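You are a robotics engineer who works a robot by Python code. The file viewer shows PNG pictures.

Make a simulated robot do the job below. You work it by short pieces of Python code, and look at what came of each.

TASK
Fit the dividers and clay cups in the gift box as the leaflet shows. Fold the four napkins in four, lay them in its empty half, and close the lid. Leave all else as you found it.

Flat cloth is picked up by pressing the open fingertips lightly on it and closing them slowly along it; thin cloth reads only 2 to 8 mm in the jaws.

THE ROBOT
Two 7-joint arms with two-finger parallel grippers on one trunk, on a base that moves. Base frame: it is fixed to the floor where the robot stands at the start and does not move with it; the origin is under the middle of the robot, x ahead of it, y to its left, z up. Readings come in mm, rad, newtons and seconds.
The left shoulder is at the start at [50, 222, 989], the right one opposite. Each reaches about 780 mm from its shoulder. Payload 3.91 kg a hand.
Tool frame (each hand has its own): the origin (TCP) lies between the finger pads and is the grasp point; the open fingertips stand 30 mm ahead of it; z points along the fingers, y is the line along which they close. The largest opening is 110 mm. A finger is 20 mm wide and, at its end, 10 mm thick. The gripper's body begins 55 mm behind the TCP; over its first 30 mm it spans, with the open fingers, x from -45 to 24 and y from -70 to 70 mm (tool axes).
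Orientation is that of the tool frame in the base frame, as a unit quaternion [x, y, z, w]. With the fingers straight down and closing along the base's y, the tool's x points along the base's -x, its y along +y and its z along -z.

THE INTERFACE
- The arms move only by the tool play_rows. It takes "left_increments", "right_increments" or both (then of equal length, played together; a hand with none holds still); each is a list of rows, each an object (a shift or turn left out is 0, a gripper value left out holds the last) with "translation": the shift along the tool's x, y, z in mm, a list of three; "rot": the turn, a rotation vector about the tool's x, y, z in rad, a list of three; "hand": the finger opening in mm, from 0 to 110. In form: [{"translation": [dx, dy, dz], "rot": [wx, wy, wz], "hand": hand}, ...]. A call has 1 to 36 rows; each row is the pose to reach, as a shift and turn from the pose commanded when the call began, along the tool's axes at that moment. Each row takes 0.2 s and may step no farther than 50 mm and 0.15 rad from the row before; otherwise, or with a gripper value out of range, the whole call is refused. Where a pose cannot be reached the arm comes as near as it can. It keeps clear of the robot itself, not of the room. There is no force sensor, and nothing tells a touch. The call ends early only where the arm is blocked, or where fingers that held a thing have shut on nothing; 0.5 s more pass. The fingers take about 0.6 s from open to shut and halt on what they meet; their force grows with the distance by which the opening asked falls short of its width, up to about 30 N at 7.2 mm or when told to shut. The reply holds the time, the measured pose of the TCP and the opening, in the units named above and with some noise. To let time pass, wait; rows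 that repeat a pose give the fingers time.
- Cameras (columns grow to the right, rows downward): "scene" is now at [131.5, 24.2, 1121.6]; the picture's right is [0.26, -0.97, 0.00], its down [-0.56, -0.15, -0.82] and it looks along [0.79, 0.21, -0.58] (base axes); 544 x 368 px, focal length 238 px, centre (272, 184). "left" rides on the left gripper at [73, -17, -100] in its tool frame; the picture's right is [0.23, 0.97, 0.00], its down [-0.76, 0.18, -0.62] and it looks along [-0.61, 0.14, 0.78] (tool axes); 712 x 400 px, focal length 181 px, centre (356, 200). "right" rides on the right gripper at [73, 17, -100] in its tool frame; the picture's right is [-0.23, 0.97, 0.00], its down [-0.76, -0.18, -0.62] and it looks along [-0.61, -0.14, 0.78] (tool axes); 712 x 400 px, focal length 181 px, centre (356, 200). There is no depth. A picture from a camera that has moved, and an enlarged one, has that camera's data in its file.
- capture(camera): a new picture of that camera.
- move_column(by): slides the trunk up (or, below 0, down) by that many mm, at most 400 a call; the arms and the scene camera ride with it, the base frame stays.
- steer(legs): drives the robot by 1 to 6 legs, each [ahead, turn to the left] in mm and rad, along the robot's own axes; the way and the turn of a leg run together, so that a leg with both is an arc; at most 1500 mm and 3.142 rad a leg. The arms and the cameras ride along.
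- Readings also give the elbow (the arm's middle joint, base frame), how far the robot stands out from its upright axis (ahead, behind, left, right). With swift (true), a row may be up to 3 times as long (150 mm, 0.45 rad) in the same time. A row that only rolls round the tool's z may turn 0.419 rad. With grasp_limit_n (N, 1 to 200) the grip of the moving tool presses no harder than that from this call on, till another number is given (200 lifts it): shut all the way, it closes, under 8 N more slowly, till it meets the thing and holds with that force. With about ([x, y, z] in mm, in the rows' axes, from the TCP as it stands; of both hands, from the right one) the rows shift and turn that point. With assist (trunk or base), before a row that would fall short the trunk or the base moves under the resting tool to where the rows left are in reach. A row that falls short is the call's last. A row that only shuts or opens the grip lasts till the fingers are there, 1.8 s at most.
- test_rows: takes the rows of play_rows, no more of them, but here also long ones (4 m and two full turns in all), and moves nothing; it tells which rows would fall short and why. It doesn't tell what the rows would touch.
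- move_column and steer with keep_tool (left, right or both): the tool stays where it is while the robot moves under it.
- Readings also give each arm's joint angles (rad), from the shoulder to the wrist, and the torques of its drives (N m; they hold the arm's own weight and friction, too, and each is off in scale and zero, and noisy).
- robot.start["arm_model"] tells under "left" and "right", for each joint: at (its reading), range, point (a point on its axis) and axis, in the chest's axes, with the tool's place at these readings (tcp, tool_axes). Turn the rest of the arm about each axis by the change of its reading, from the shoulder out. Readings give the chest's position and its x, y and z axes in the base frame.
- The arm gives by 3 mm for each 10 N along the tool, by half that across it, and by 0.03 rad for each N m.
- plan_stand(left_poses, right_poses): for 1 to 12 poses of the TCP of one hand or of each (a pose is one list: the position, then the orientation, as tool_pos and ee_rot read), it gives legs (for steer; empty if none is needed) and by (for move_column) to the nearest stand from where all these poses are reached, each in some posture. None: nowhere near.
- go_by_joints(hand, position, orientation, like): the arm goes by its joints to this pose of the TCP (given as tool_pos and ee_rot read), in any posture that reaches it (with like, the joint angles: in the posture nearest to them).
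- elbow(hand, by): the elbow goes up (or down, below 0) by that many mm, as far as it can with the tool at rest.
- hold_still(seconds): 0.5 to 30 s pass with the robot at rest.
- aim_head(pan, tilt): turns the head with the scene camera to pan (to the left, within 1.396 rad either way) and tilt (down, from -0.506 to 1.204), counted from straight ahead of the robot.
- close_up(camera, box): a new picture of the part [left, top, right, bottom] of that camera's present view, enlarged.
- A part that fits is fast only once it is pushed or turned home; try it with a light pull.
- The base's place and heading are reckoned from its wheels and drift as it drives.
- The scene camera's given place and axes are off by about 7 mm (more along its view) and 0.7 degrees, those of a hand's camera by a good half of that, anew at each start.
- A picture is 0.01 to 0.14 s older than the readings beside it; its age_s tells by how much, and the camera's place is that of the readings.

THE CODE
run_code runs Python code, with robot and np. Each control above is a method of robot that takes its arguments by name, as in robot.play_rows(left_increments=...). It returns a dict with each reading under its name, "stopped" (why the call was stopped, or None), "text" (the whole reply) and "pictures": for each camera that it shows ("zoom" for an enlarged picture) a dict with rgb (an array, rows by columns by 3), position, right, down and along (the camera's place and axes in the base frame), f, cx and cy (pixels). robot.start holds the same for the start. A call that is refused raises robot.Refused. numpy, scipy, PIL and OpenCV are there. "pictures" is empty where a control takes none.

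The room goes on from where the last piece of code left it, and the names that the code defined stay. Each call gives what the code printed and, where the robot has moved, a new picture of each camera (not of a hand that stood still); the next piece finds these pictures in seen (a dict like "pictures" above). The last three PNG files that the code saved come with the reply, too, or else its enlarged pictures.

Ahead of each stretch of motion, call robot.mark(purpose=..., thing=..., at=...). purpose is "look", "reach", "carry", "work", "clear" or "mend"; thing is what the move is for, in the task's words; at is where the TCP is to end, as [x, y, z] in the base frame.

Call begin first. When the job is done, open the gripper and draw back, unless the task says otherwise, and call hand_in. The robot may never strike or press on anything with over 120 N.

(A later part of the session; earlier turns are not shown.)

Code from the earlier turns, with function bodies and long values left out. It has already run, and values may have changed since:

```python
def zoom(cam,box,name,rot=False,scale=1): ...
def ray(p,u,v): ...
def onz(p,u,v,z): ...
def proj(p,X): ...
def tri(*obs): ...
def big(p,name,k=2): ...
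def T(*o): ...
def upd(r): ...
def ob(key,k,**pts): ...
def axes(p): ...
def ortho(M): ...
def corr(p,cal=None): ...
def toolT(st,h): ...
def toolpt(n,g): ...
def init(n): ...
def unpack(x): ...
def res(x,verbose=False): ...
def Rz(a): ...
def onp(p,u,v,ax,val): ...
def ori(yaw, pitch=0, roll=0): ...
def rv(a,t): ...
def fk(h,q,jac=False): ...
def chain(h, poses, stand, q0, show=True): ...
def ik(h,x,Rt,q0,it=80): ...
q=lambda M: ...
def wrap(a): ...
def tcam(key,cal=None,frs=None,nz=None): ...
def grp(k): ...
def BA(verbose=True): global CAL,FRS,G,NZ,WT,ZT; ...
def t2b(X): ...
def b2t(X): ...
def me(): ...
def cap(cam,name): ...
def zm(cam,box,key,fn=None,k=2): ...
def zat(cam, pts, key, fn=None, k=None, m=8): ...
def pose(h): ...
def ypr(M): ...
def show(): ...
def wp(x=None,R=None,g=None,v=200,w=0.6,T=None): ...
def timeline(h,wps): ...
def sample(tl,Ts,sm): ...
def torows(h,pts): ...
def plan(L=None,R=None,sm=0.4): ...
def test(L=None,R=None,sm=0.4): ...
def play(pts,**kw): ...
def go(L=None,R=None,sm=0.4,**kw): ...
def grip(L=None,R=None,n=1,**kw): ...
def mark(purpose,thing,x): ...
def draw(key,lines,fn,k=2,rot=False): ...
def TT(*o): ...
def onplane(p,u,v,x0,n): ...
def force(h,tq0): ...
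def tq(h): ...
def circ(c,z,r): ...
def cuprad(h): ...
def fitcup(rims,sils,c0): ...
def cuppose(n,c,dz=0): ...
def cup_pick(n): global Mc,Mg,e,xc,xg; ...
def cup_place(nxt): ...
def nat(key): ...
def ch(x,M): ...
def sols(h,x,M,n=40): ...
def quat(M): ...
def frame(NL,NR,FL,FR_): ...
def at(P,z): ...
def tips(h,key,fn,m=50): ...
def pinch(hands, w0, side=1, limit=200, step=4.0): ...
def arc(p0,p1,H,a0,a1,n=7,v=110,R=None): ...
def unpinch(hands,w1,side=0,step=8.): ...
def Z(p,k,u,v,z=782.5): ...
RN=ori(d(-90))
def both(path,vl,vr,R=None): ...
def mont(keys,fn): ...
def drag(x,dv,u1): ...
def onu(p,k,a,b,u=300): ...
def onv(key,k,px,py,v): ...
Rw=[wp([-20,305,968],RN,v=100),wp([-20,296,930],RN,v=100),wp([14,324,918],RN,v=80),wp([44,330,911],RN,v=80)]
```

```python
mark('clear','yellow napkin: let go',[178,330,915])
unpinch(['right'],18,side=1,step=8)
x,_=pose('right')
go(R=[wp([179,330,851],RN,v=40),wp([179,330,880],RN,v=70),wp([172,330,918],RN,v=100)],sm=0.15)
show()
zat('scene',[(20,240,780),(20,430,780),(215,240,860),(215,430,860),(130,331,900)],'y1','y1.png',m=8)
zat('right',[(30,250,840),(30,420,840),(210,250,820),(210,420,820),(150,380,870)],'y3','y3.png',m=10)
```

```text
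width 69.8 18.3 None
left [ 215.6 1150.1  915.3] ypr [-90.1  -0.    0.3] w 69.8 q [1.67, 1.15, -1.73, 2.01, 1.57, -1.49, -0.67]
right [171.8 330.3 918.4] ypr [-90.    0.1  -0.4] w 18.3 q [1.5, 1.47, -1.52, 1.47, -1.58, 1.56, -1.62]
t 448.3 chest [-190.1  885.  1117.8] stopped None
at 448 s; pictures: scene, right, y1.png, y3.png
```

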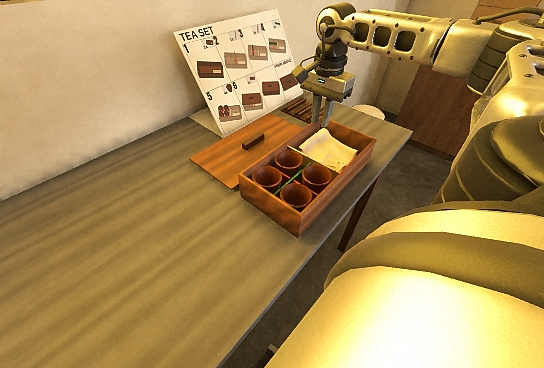

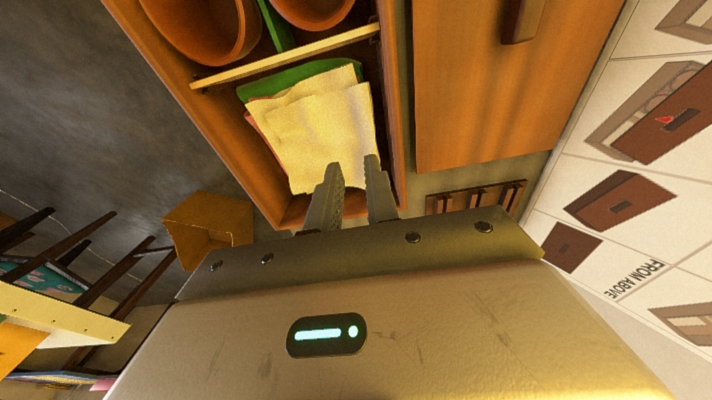

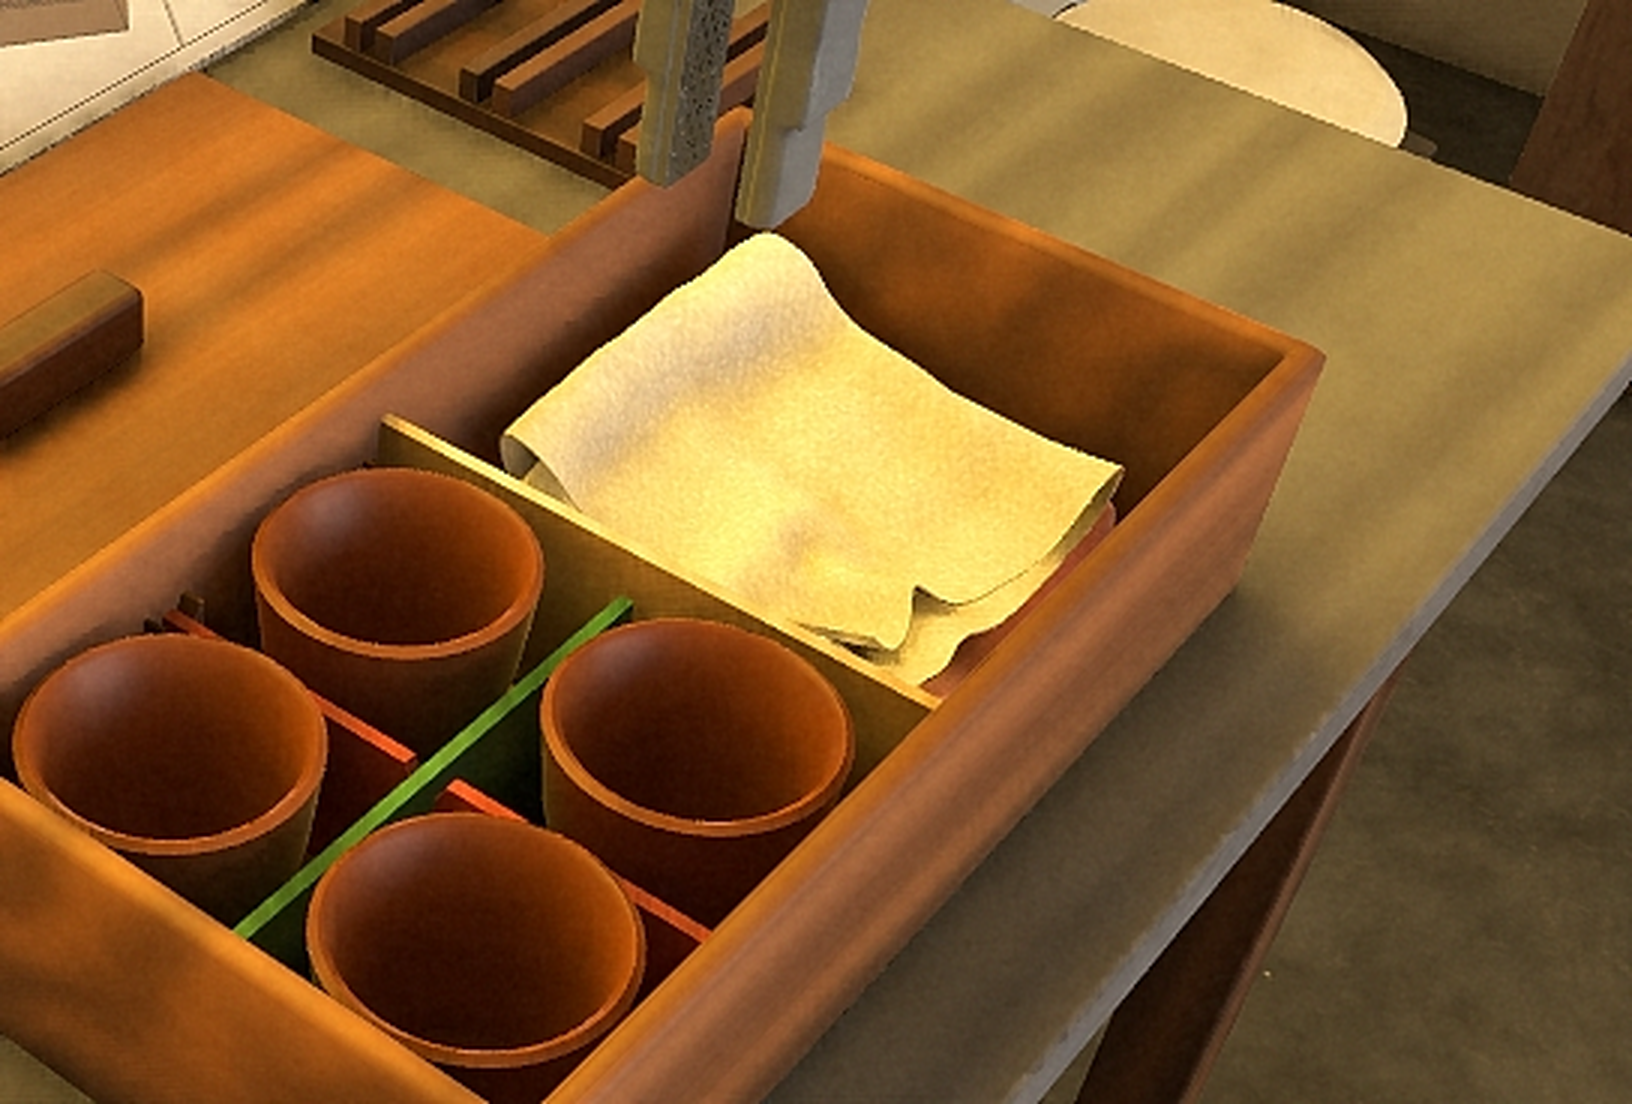

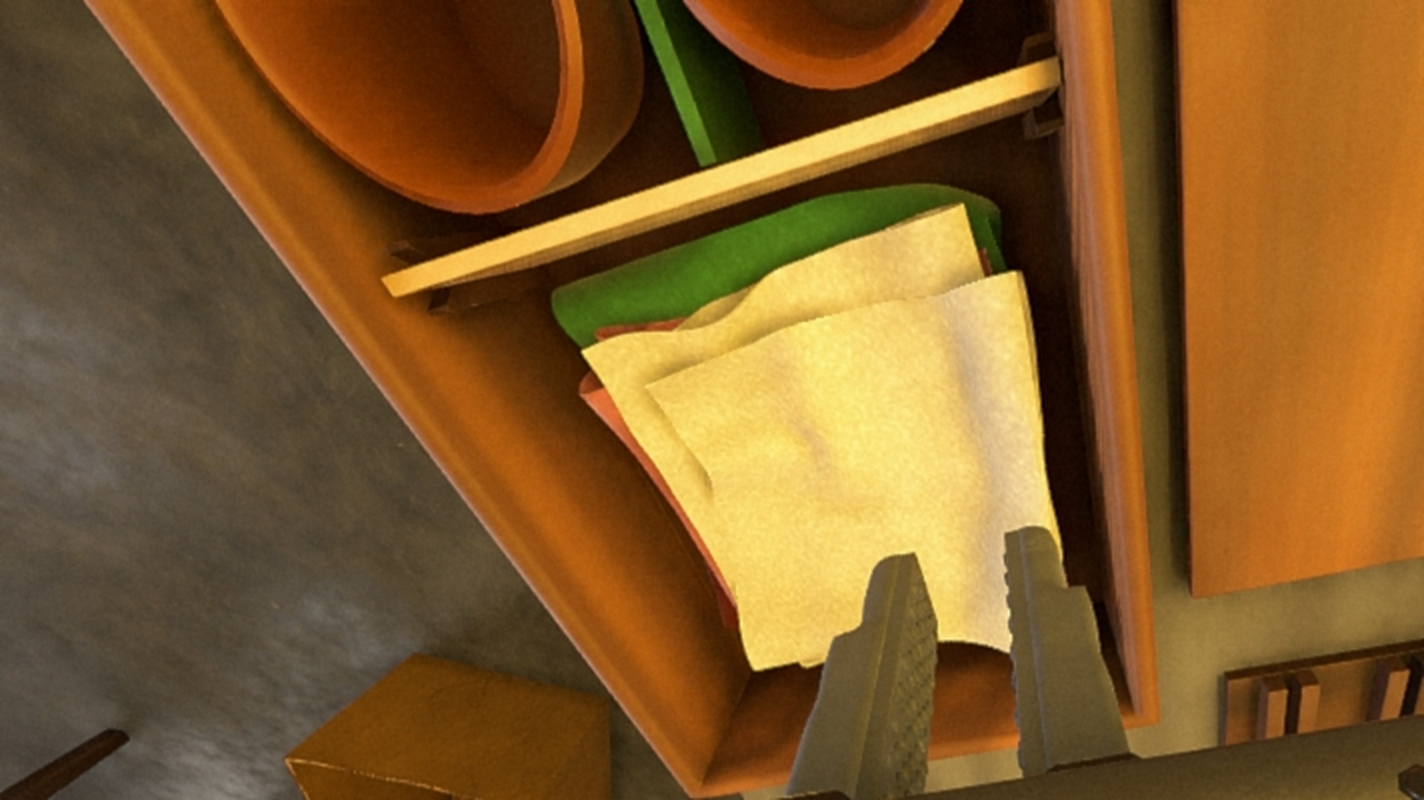

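```python
print('fold left end',TT(('y1',3,503,437),('y3',2,1020,271)))
print('near right corner',TT(('y1',3,1124,467),('y3',2,753,669)))
print('near left top corner',TT(('y1',3,880,640),('y3',2,646,386)))
for u in (175,180,185,190):
    a=Z(tcam('y1'),3,765,233,800.);b=Z(tcam('y1'),3,765,233,850.);t=(u-a[0])/(b[0]-a[0]);print('closed corner top if u=',u,a+t*(b-a))
zat('right',[(130,260,820),(130,340,820),(215,260,855),(215,340,855)],'y4','y4.png',m=5)
zat('scene',[(235,240,785),(235,590,785),(425,240,790),(425,590,790)],'l1','l1.png',m=5)
zat('right',[(240,370,790),(240,470,790),(400,370,790),(400,470,790)],'l2','l2.png',m=5)
```

```text
fold left end (array([194. , 379.5, 826.9]), array([0.5, 0.5]))
near right corner (array([ 70.9, 275.5, 821.6]), array([0.2, 0.2]))
near left top corner (array([ 83.9, 375.2, 820.2]), array([0.9, 0.9]))
closed corner top if u= 175 [175.  293.6 854.9]
closed corner top if u= 180 [180.  283.7 847.9]
closed corner top if u= 185 [185.  273.9 841. ]
closed corner top if u= 190 [190. 264. 834.]
at 448 s; pictures: y4.png, l1.png, l2.png
```

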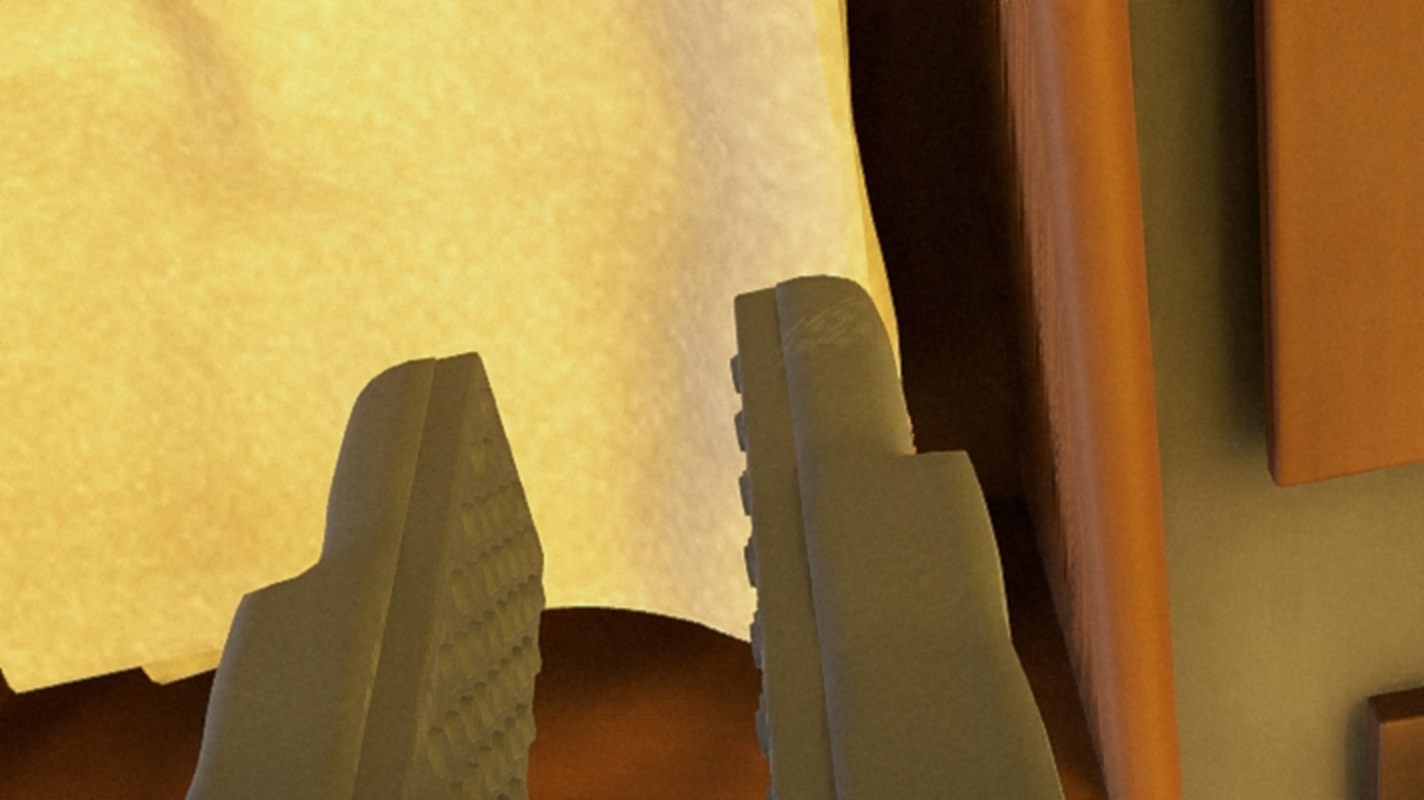

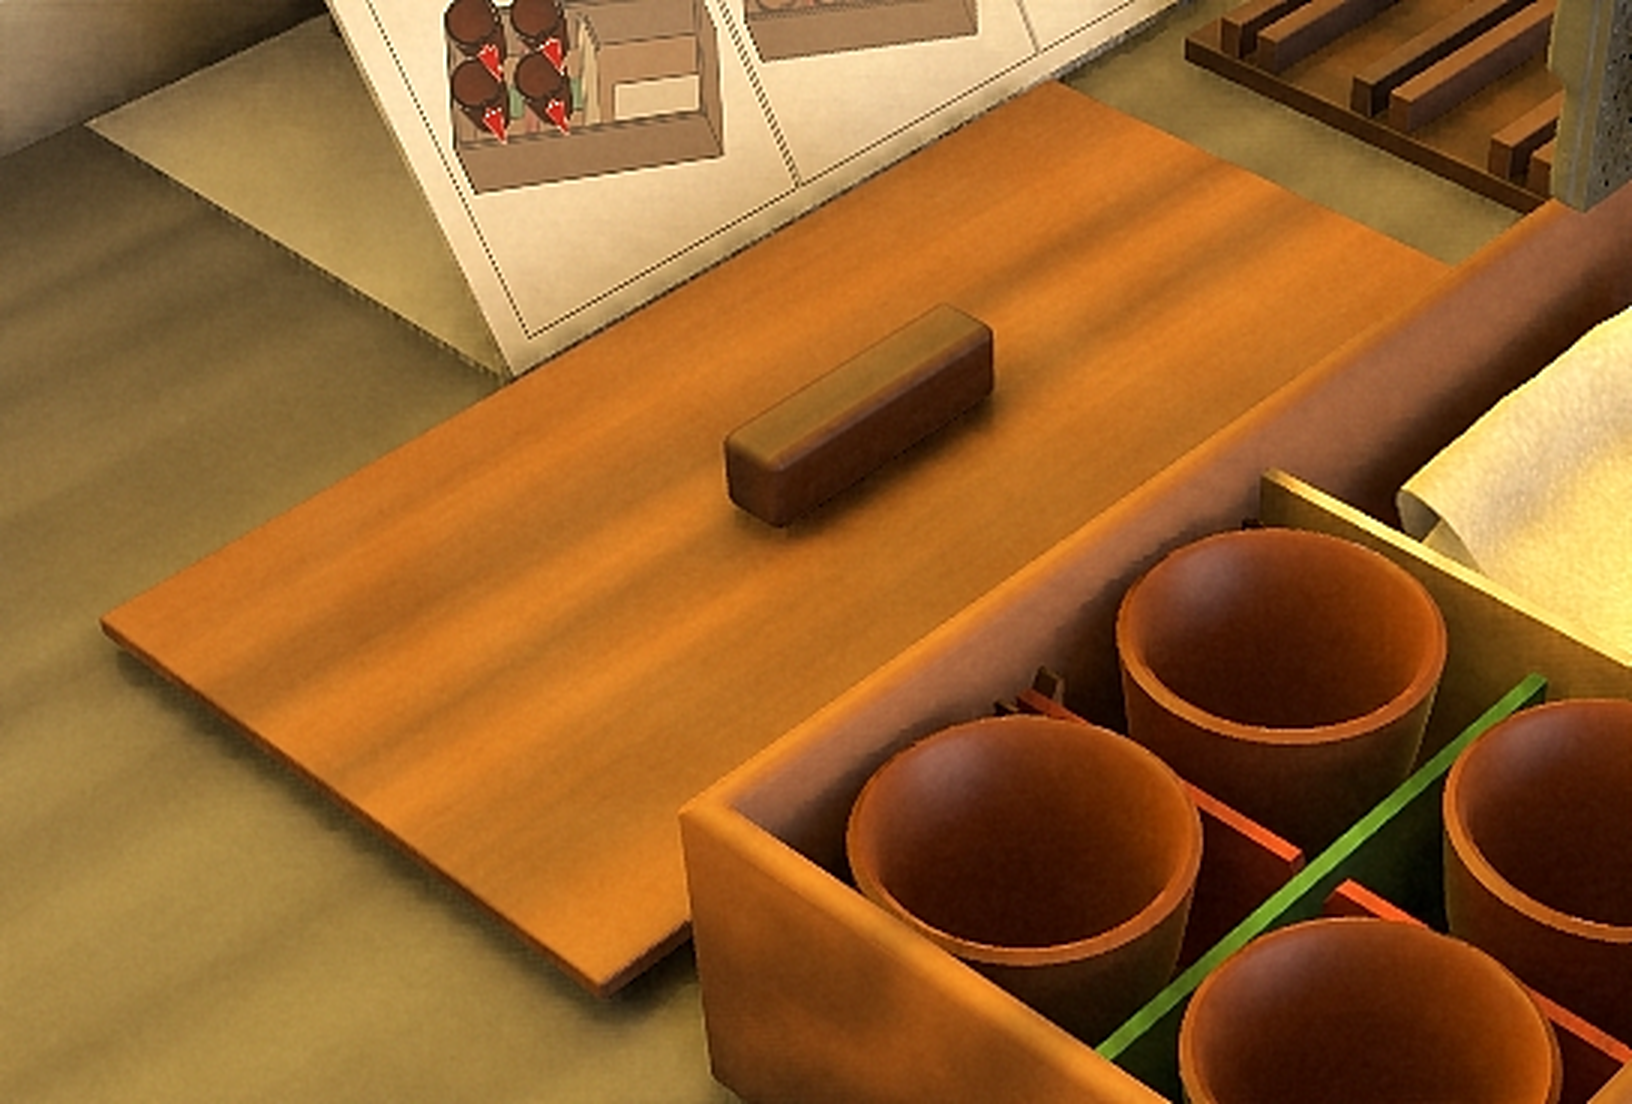

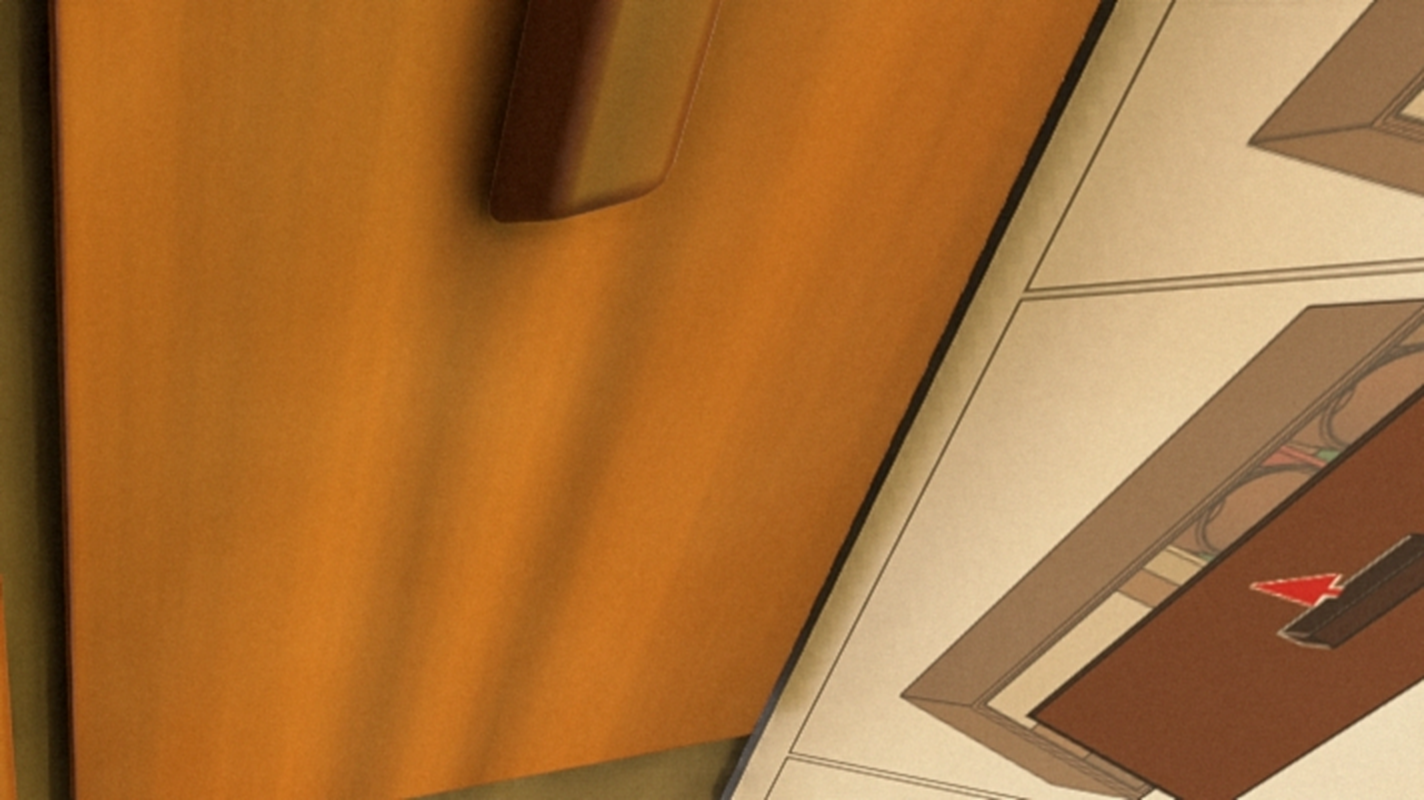

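```python
c=tcam('l1')
print('lid FR',TT(('l1',3,1057,82),('l2',2,752,735)))
print('handle near-right bottom',TT(('l1',3,993,390),('l2',2,492,220)))
print('handle near-right top',TT(('l1',3,992,330),('l2',2,560,210)))
print('handle far-right top',TT(('l1',3,945,303),('l2',2,665,184)))
for z in (789,791,793):
    print(z,'FL',Z(c,3,101,621,z),'NL',Z(c,3,601,987,z),'FR',Z(c,3,1057,82,z),'hb NL',Z(c,3,780,529,z),'hb NR',Z(c,3,994,390,z),'hb FL',Z(c,3,729,498,z), 'NR hand',Z(tcam('y3'),2,1194,597,z))
for z in (808,812,816):
    print(z,[Z(c,3,*p,z).round(1).tolist() for p in [(724,438),(778,468),(994,329),(945,302)]])
print('box FL',Z(c,3,679,812,855.5))
```

```text
lid FR (array([415.6, 249.3, 791.3]), array([1.5, 1.5]))
handle near-right bottom (array([322.6, 377.1, 792.3]), array([0.4, 0.4]))
handle near-right top (array([322.3, 377.8, 811.3]), array([0.6, 0.6]))
handle far-right top (array([338.6, 377.6, 811.8]), array([0.5, 0.5]))
789 FL [418.2 582.9 789. ] NL [243.4 582.7 789. ] FR [416.1 247.2 789. ] hb NL [324.8 451.3 789. ] hb NR [325.1 373.6 789. ] hb FL [343.  451.2 789. ] NR hand [244. 249. 789.]
791 FL [415.8 584.  791. ] NL [241.9 583.7 791. ] FR [413.8 249.8 791. ] hb NL [322.9 453.  791. ] hb NR [323.2 375.7 791. ] hb FL [341.  452.8 791. ] NR hand [243.5 250.3 791. ]
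793 FL [413.5 585.  793. ] NL [240.4 584.8 793. ] FR [411.4 252.5 793. ] hb NL [321.  454.6 793. ] hb NR [321.3 377.7 793. ] hb FL [339.  454.5 793. ] NR hand [243.1 251.7 793. ]
808 [[342.0, 451.7, 808.0], [323.8, 451.2, 808.0], [324.7, 373.8, 808.0], [342.2, 373.4, 808.0]]
812 [[337.8, 455.2, 812.0], [319.8, 454.7, 812.0], [320.7, 378.0, 812.0], [338.0, 377.7, 812.0]]
816 [[333.7, 458.7, 816.0], [315.8, 458.3, 816.0], [316.7, 382.3, 816.0], [333.8, 382.0, 816.0]]
box FL [214.7 579.1 855.5]
at 448 s; pictures: none, as the robot has not moved
```

```python
mark('work','yellow napkin: press its fold flat',[177,293,836])
go(R=[wp([170,296,885],RN,v=110),wp([176,293,850],RN,v=70),wp([177,293,837],RN,v=40)])
show()
mark('reach','lid: its handle',[330,416.7,825])
Rw=[wp([176,294,905],RN,v=110),wp([250,355,918],RN,g=40,v=170),wp([325,412,895],RN,g=46,v=150),wp([330,416.7,856],RN,v=90)]
print(test(R=Rw))
go(R=Rw)
show()
zat('scene',[(20,240,780),(20,430,780),(215,240,860),(215,430,860),(130,331,900)],'y1','y1.png',m=8)
zat('right',[(235,330,790),(235,590,790),(425,330,790),(425,590,790)],'l3','l3.png',m=5)
tips('right','l4','l4.png',m=45)
```

```text
left [ 215.6 1150.1  915.3] ypr [-90.1  -0.    0.3] w 69.8 q [1.67, 1.15, -1.73, 2.01, 1.57, -1.49, -0.67]
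right [177.7 292.7 837. ] ypr [-90.1  -0.2  -0. ] w 18.3 q [1.32, 1.39, -1.59, 1.23, -1.52, 1.31, -1.78]
t 450.4 chest [-190.1  885.  1117.8] stopped None
14 rows: every row is in reach
{'stopped': None, 'text': 'every row is in reach', 'every row is in reach': '', 'pictures': {}}
left [ 215.6 1150.1  915.3] ypr [-90.1  -0.    0.3] w 69.8 q [1.67, 1.15, -1.73, 2.01, 1.57, -1.49, -0.67]
right [330.  417.6 855.6] ypr [-90.1   0.1   0.2] w 45.6 q [1.43, 0.88, -1.59, 0.92, -1.57, 1.42, -1.56]
t 453.6 chest [-190.   885.1 1118. ] stopped None
at 454 s; pictures: scene, right, y1.png, l3.png, l4.png
```

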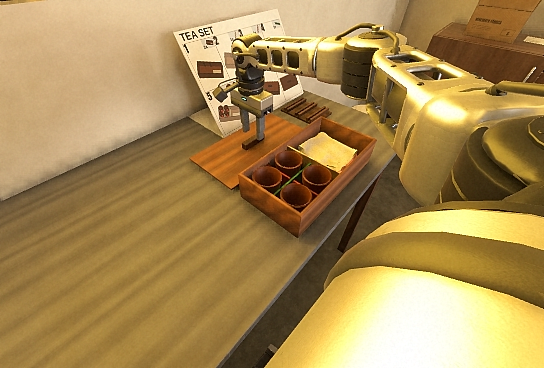

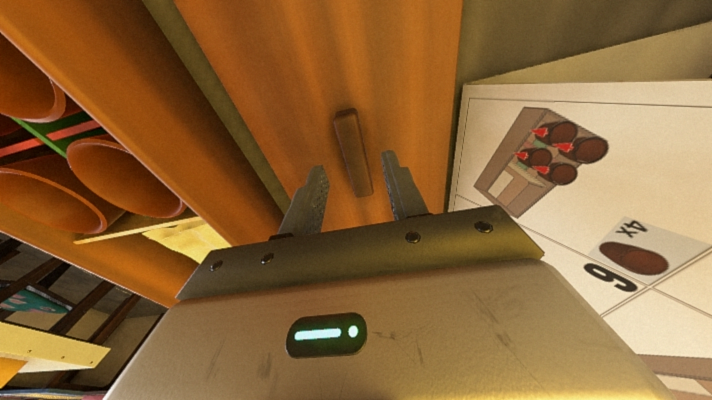

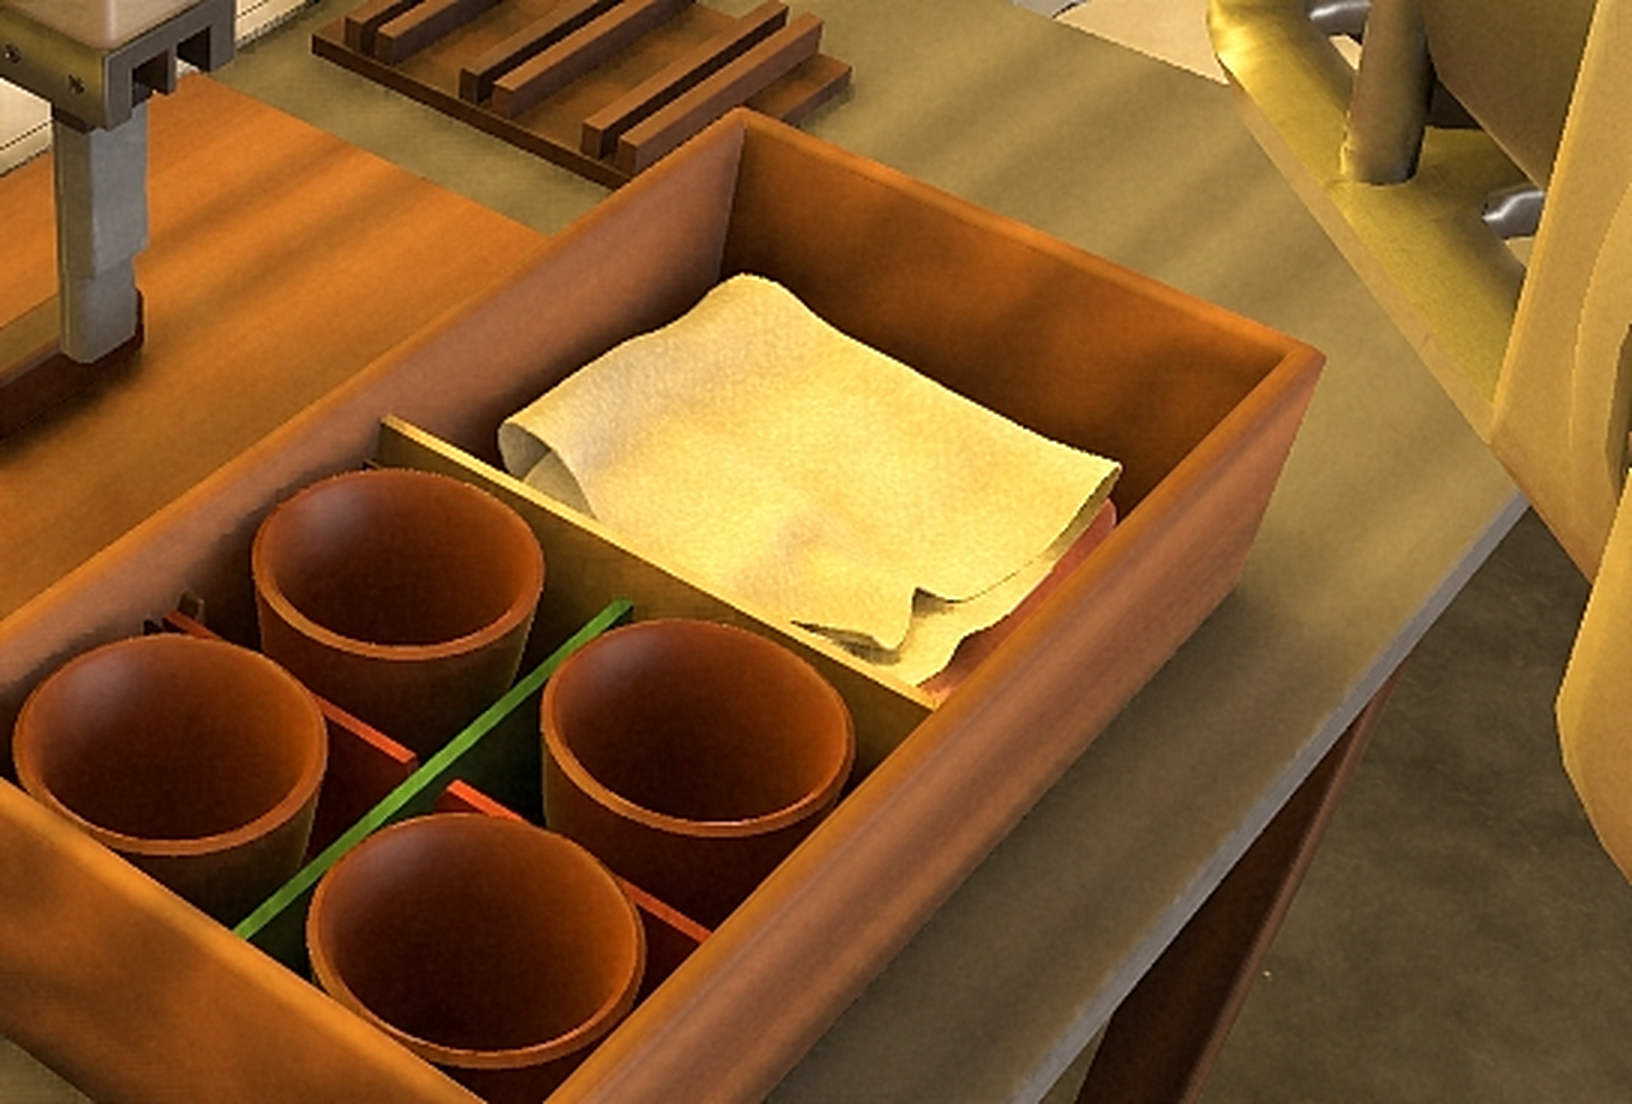

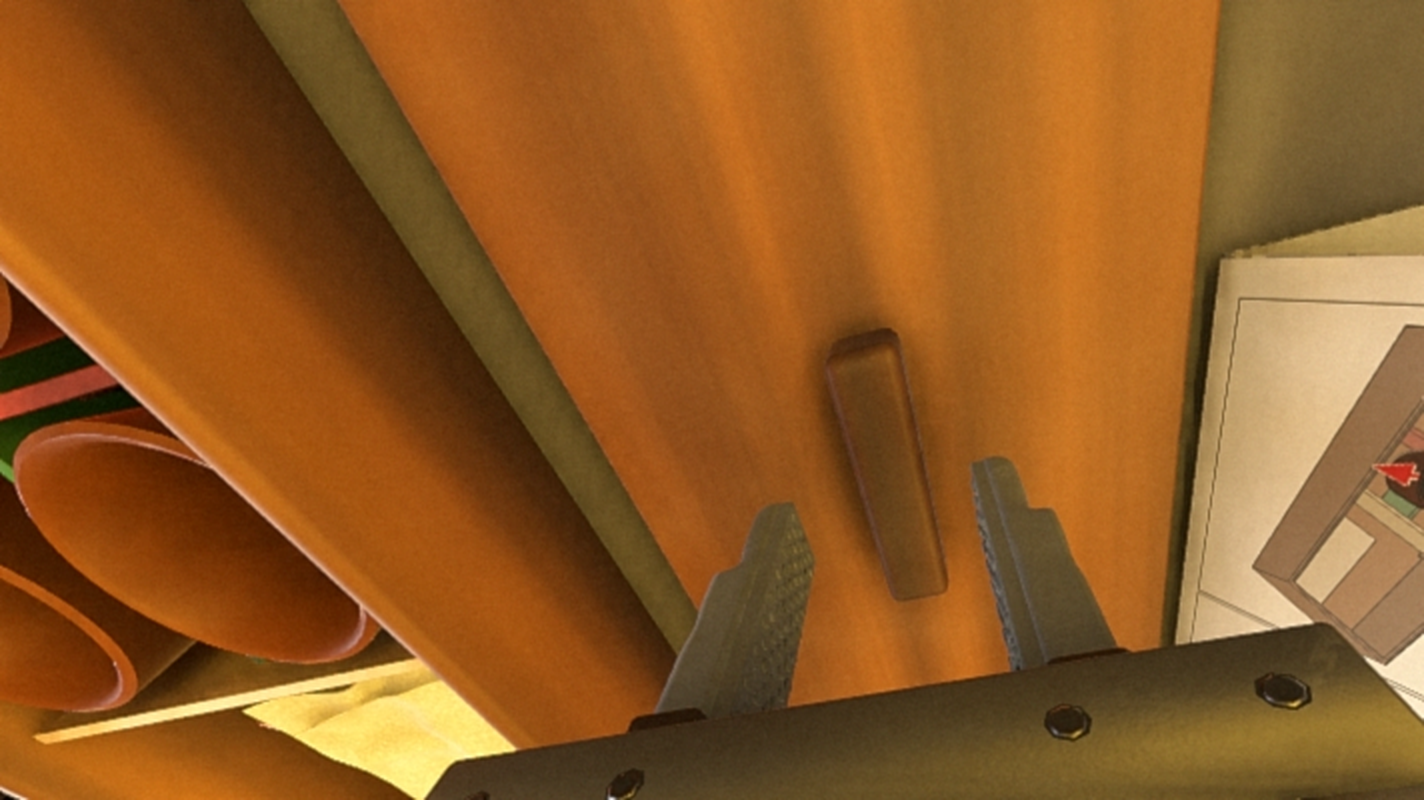

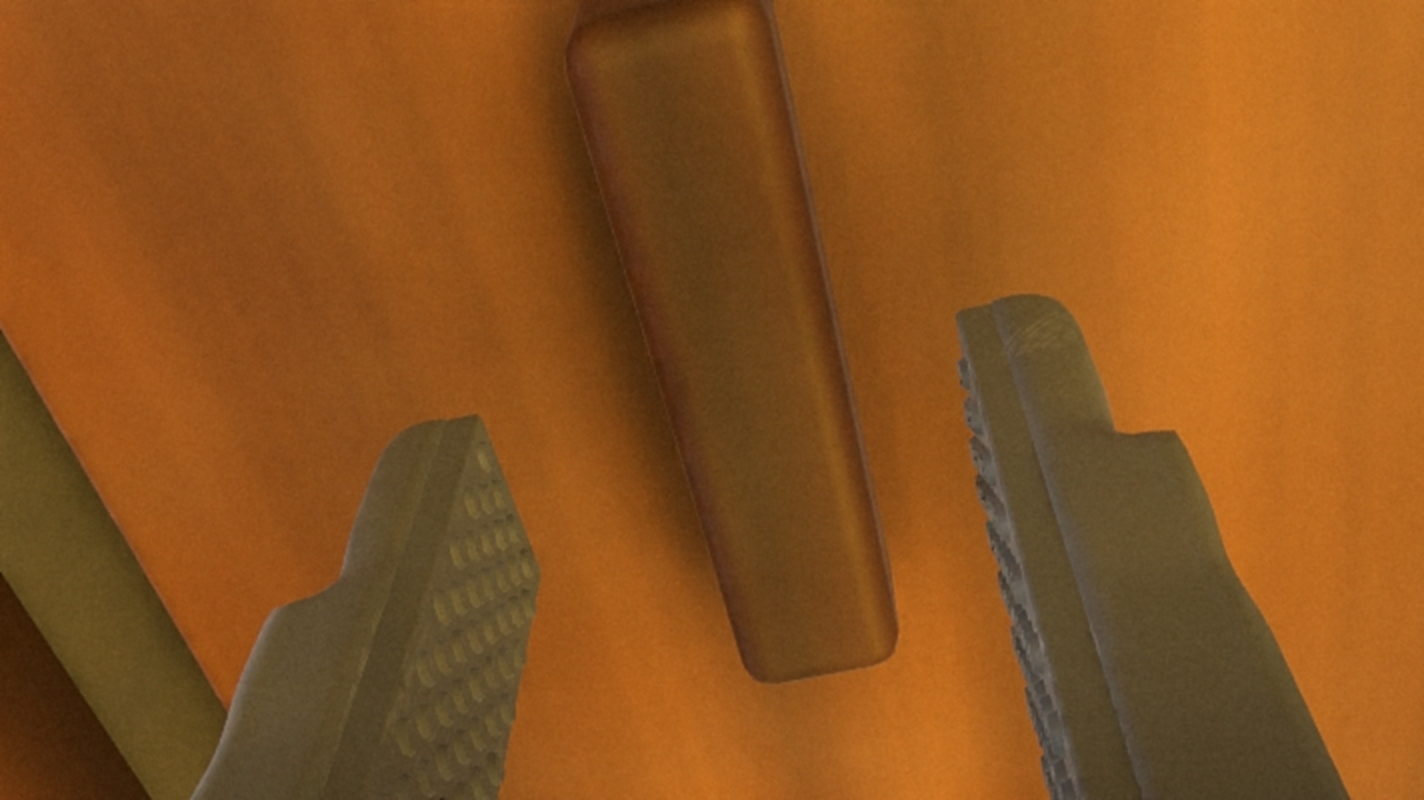

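```python
c=tcam('l4')
for p in [(567,62),(660,370),(745,665),(775,25),(850,390),(898,635),(822,676),(660,8)]: print(p,Z(c,2,*p,811))
c=tcam('l3')
print('lid near edge',[Z(c,2,*p,791).round(1).tolist() for p in [(338,0),(520,310),(697,610)]])
print('lid far edge',[Z(c,2,*p,791).round(1).tolist() for p in [(1219,0),(1196,250),(1165,620)]])
print('box far wall foot',[Z(c,2,*p,779.7).round(1).tolist() for p in [(243,0),(470,345),(672,652)]])
print('box far wall inner top',[Z(c,2,*p,855).round(1).tolist() for p in [(0,268),(215,468),(518,748)]])
c=tcam('y1')
print('box rim corners scene',[Z(c,3,*p,855.5).round(1).tolist() for p in [(741,108),(1327,353)]])
c=tcam('y3')
print('box rim (hand, earlier)',[Z(c,2,*p,855).round(1).tolist() for p in [(86,0),(380,395),(692,797),(1112,0),(1135,360),(1159,722)]])
```

```text
(567, 62) [321.2 453.4 811. ]
(660, 370) [321.4 421.3 811. ]
(745, 665) [321.1 380.9 811. ]
(775, 25) [340.8 452.1 811. ]
(850, 390) [340.6 414.4 811. ]
(898, 635) [340.2 381.  811. ]
(822, 676) [330. 377. 811.]
(660, 8) [330.9 455.9 811. ]
lid near edge [[243.2, 539.4, 791.0], [243.1, 481.7, 791.0], [243.3, 376.1, 791.0]]
lid far edge [[417.6, 498.9, 791.0], [417.6, 454.8, 791.0], [418.8, 329.4, 791.0]]
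box far wall foot [[216.1, 547.5, 779.7], [215.8, 476.5, 779.7], [215.2, 349.2, 779.7]]
box far wall inner top [[208.1, 507.8, 855.0], [208.3, 473.6, 855.0], [209.3, 383.8, 855.0]]
box rim corners scene [[214.1, 245.7, 855.5], [41.3, 244.7, 855.5]]
box rim (hand, earlier) [[40.9, 459.4, 855.0], [39.7, 392.7, 855.0], [41.9, 245.9, 855.0], [216.7, 418.6, 855.0], [216.3, 360.0, 855.0], [215.8, 245.6, 855.0]]
at 454 s; pictures: none, as the robot has not moved
```

```python
go(R=[wp([330.6,416.6,825],RN,v=60)])
show()
grip(R=0,grasp_limit_n=200)
show()
mark('carry','lid onto the gift box',[128.5,413,895])
go(R=[wp([329,416.6,845],RN,v=50),wp([325,416.6,875],RN,v=80)])
show()
zat('scene',[(200,240,785),(200,590,785),(425,240,850),(425,590,850)],'l1','l1.png',m=5)
zat('right',[(235,330,840),(235,590,840),(425,330,840),(425,590,840)],'l3','l3.png',m=5)
```

```text
left [ 215.6 1150.1  915.3] ypr [-90.1  -0.    0.3] w 69.8 q [1.67, 1.15, -1.73, 2.01, 1.57, -1.49, -0.67]
right [330.2 416.4 825.3] ypr [-90.1   0.1   0.2] w 45.6 q [1.37, 0.85, -1.59, 0.87, -1.57, 1.36, -1.59]
t 455.0 chest [-190.   885.1 1118. ] stopped None
width 69.8 19.5 None
left [ 215.6 1150.   915.3] ypr [-90.1  -0.    0.3] w 69.8 q [1.67, 1.15, -1.73, 2.01, 1.57, -1.49, -0.67]
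right [330.2 416.3 825.3] ypr [-89.8  -0.3  -0. ] w 19.5 q [1.37, 0.84, -1.58, 0.86, -1.56, 1.36, -1.6]
t 455.5 chest [-190.1  885.  1118. ] stopped None
left [ 215.6 1150.3  915.3] ypr [-90.1  -0.1   0.2] w 69.8 q [1.67, 1.15, -1.73, 2.01, 1.57, -1.49, -0.67]
right [325.  416.2 875.3] ypr [-90.1   0.2   0.2] w 19.5 q [1.46, 0.91, -1.57, 0.98, -1.58, 1.46, -1.54]
t 457.1 chest [-189.8  884.9 1118. ] stopped None
at 457 s; pictures: scene, right, l1.png, l3.png
```

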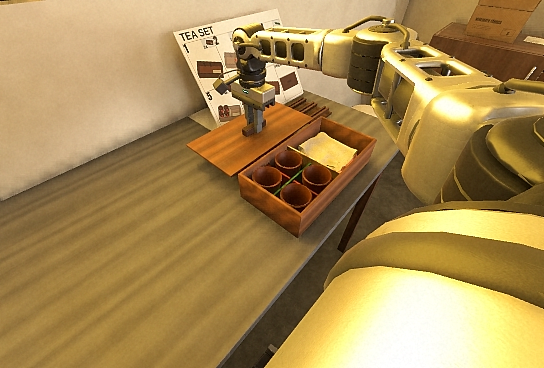

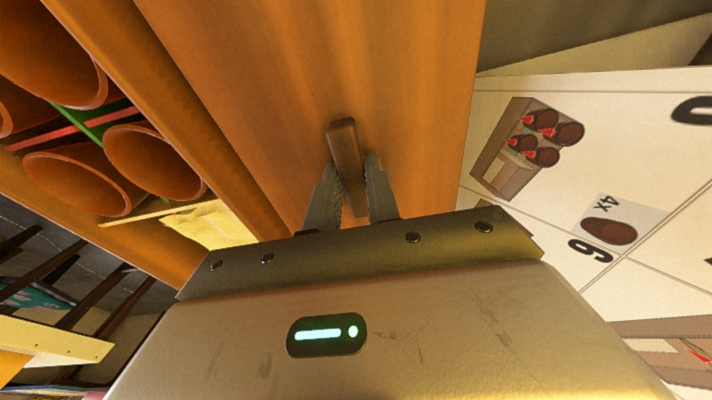

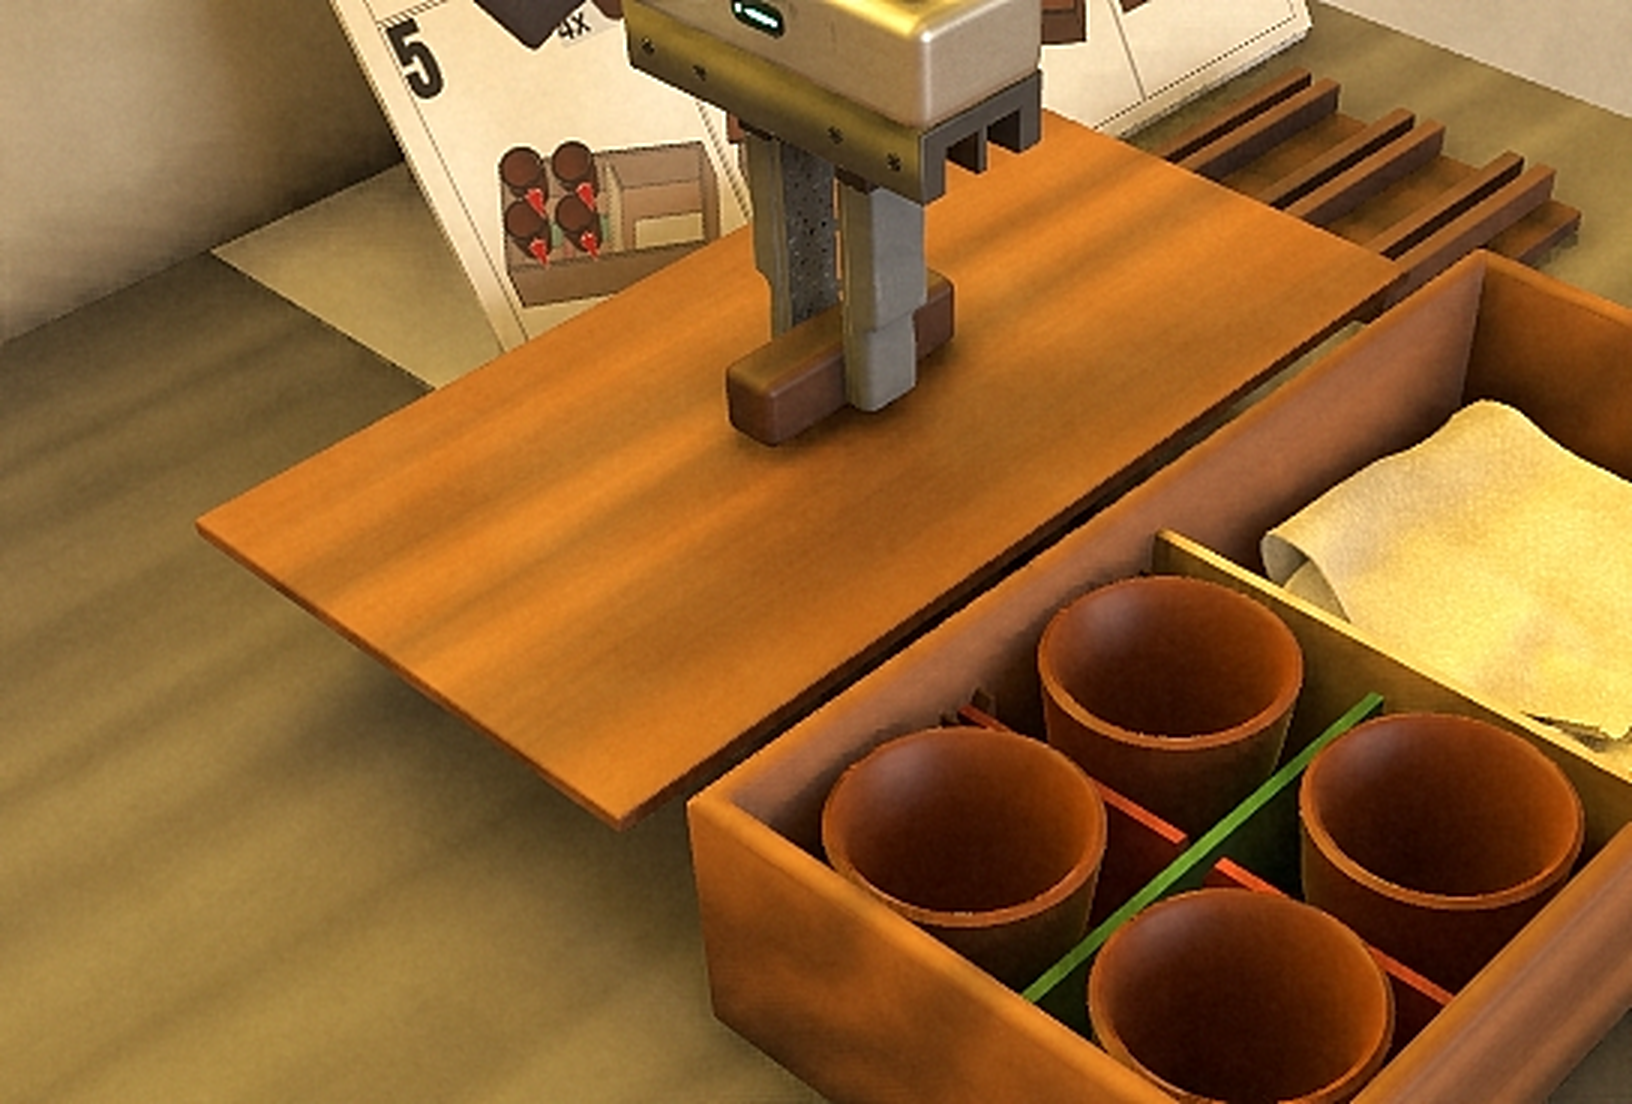

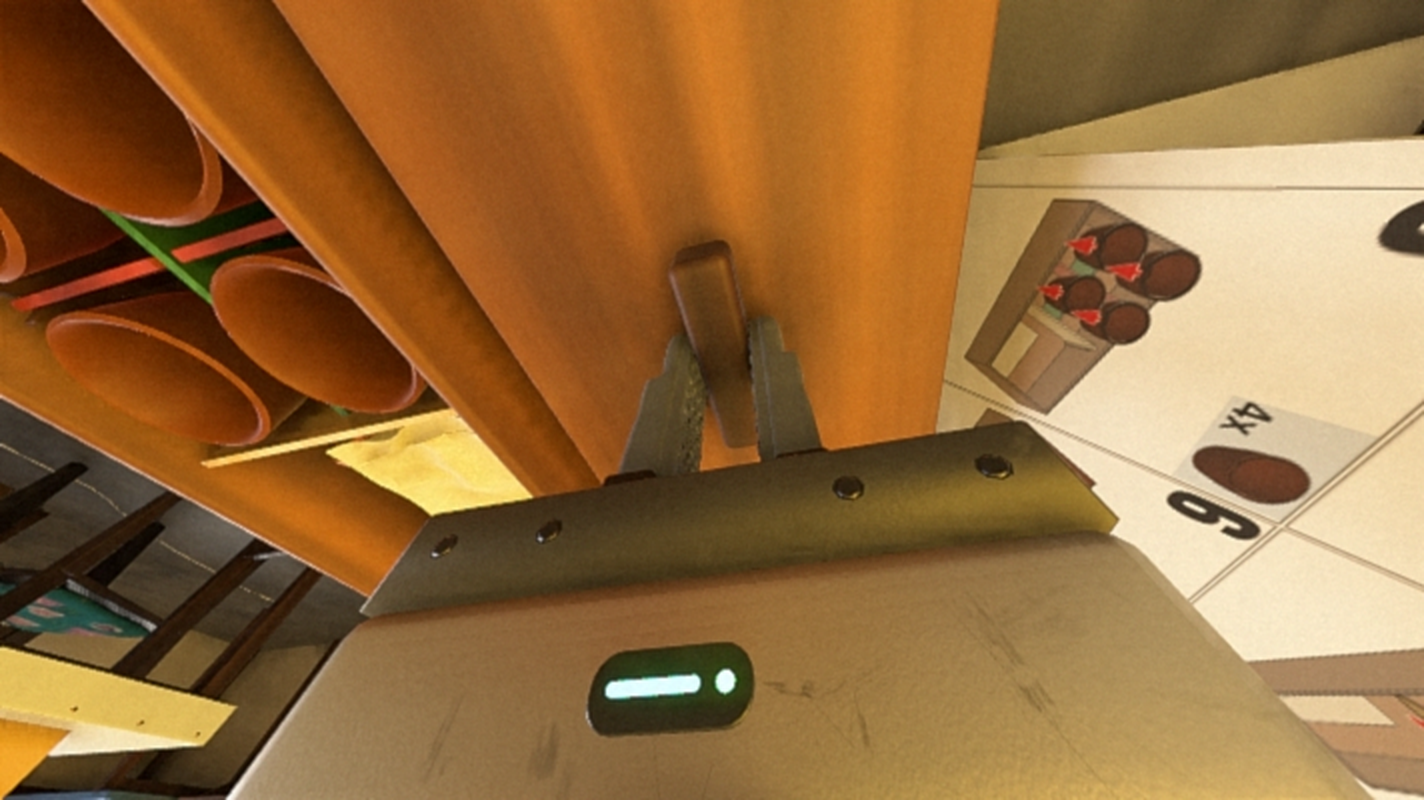

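```python
c=tcam('l1')
cs=[Z(c,3,*p,841) for p in [(194,523),(620,822),(1407,267)]];print(cs)
ok=abs(np.linalg.norm(cs[0]-cs[1])-174)<5 and abs(np.linalg.norm(cs[2]-cs[1])-334)<8
print(np.linalg.norm(cs[0]-cs[1]),np.linalg.norm(cs[2]-cs[1]),ok)
if ok:
    go(R=[wp([322,416.5,920],RN,v=100),wp([270,415.5,932],RN,v=140),wp([160,413,928],RN,v=140),wp([128.5,412.3,912],RN,v=70)])
    show()
    zat('scene',[(35,240,780),(35,590,780),(220,240,880),(220,590,880)],'l1','l1.png',m=5)
    cap('right','l3');draw('l3',[],'l3.png',2)
```

```text
[array([408.7, 584.5, 841. ]), array([234.2, 584.8, 841. ]), array([237.7, 248.1, 841. ])]
174.50817700964578 336.7068110939061 True
left [ 215.7 1150.1  915.3] ypr [-90.1  -0.1   0.2] w 69.8 q [1.67, 1.15, -1.73, 2.01, 1.57, -1.49, -0.67]
right [128.6 412.9 912.9] ypr [-90.    0.3  -0.4] w 19.5 q [1.48, 1.61, -1.53, 1.9, -1.59, 1.53, -1.32]
t 460.2 chest [-189.9  884.9 1118. ] stopped None
at 460 s; pictures: scene, right, l1.png, l3.png
```

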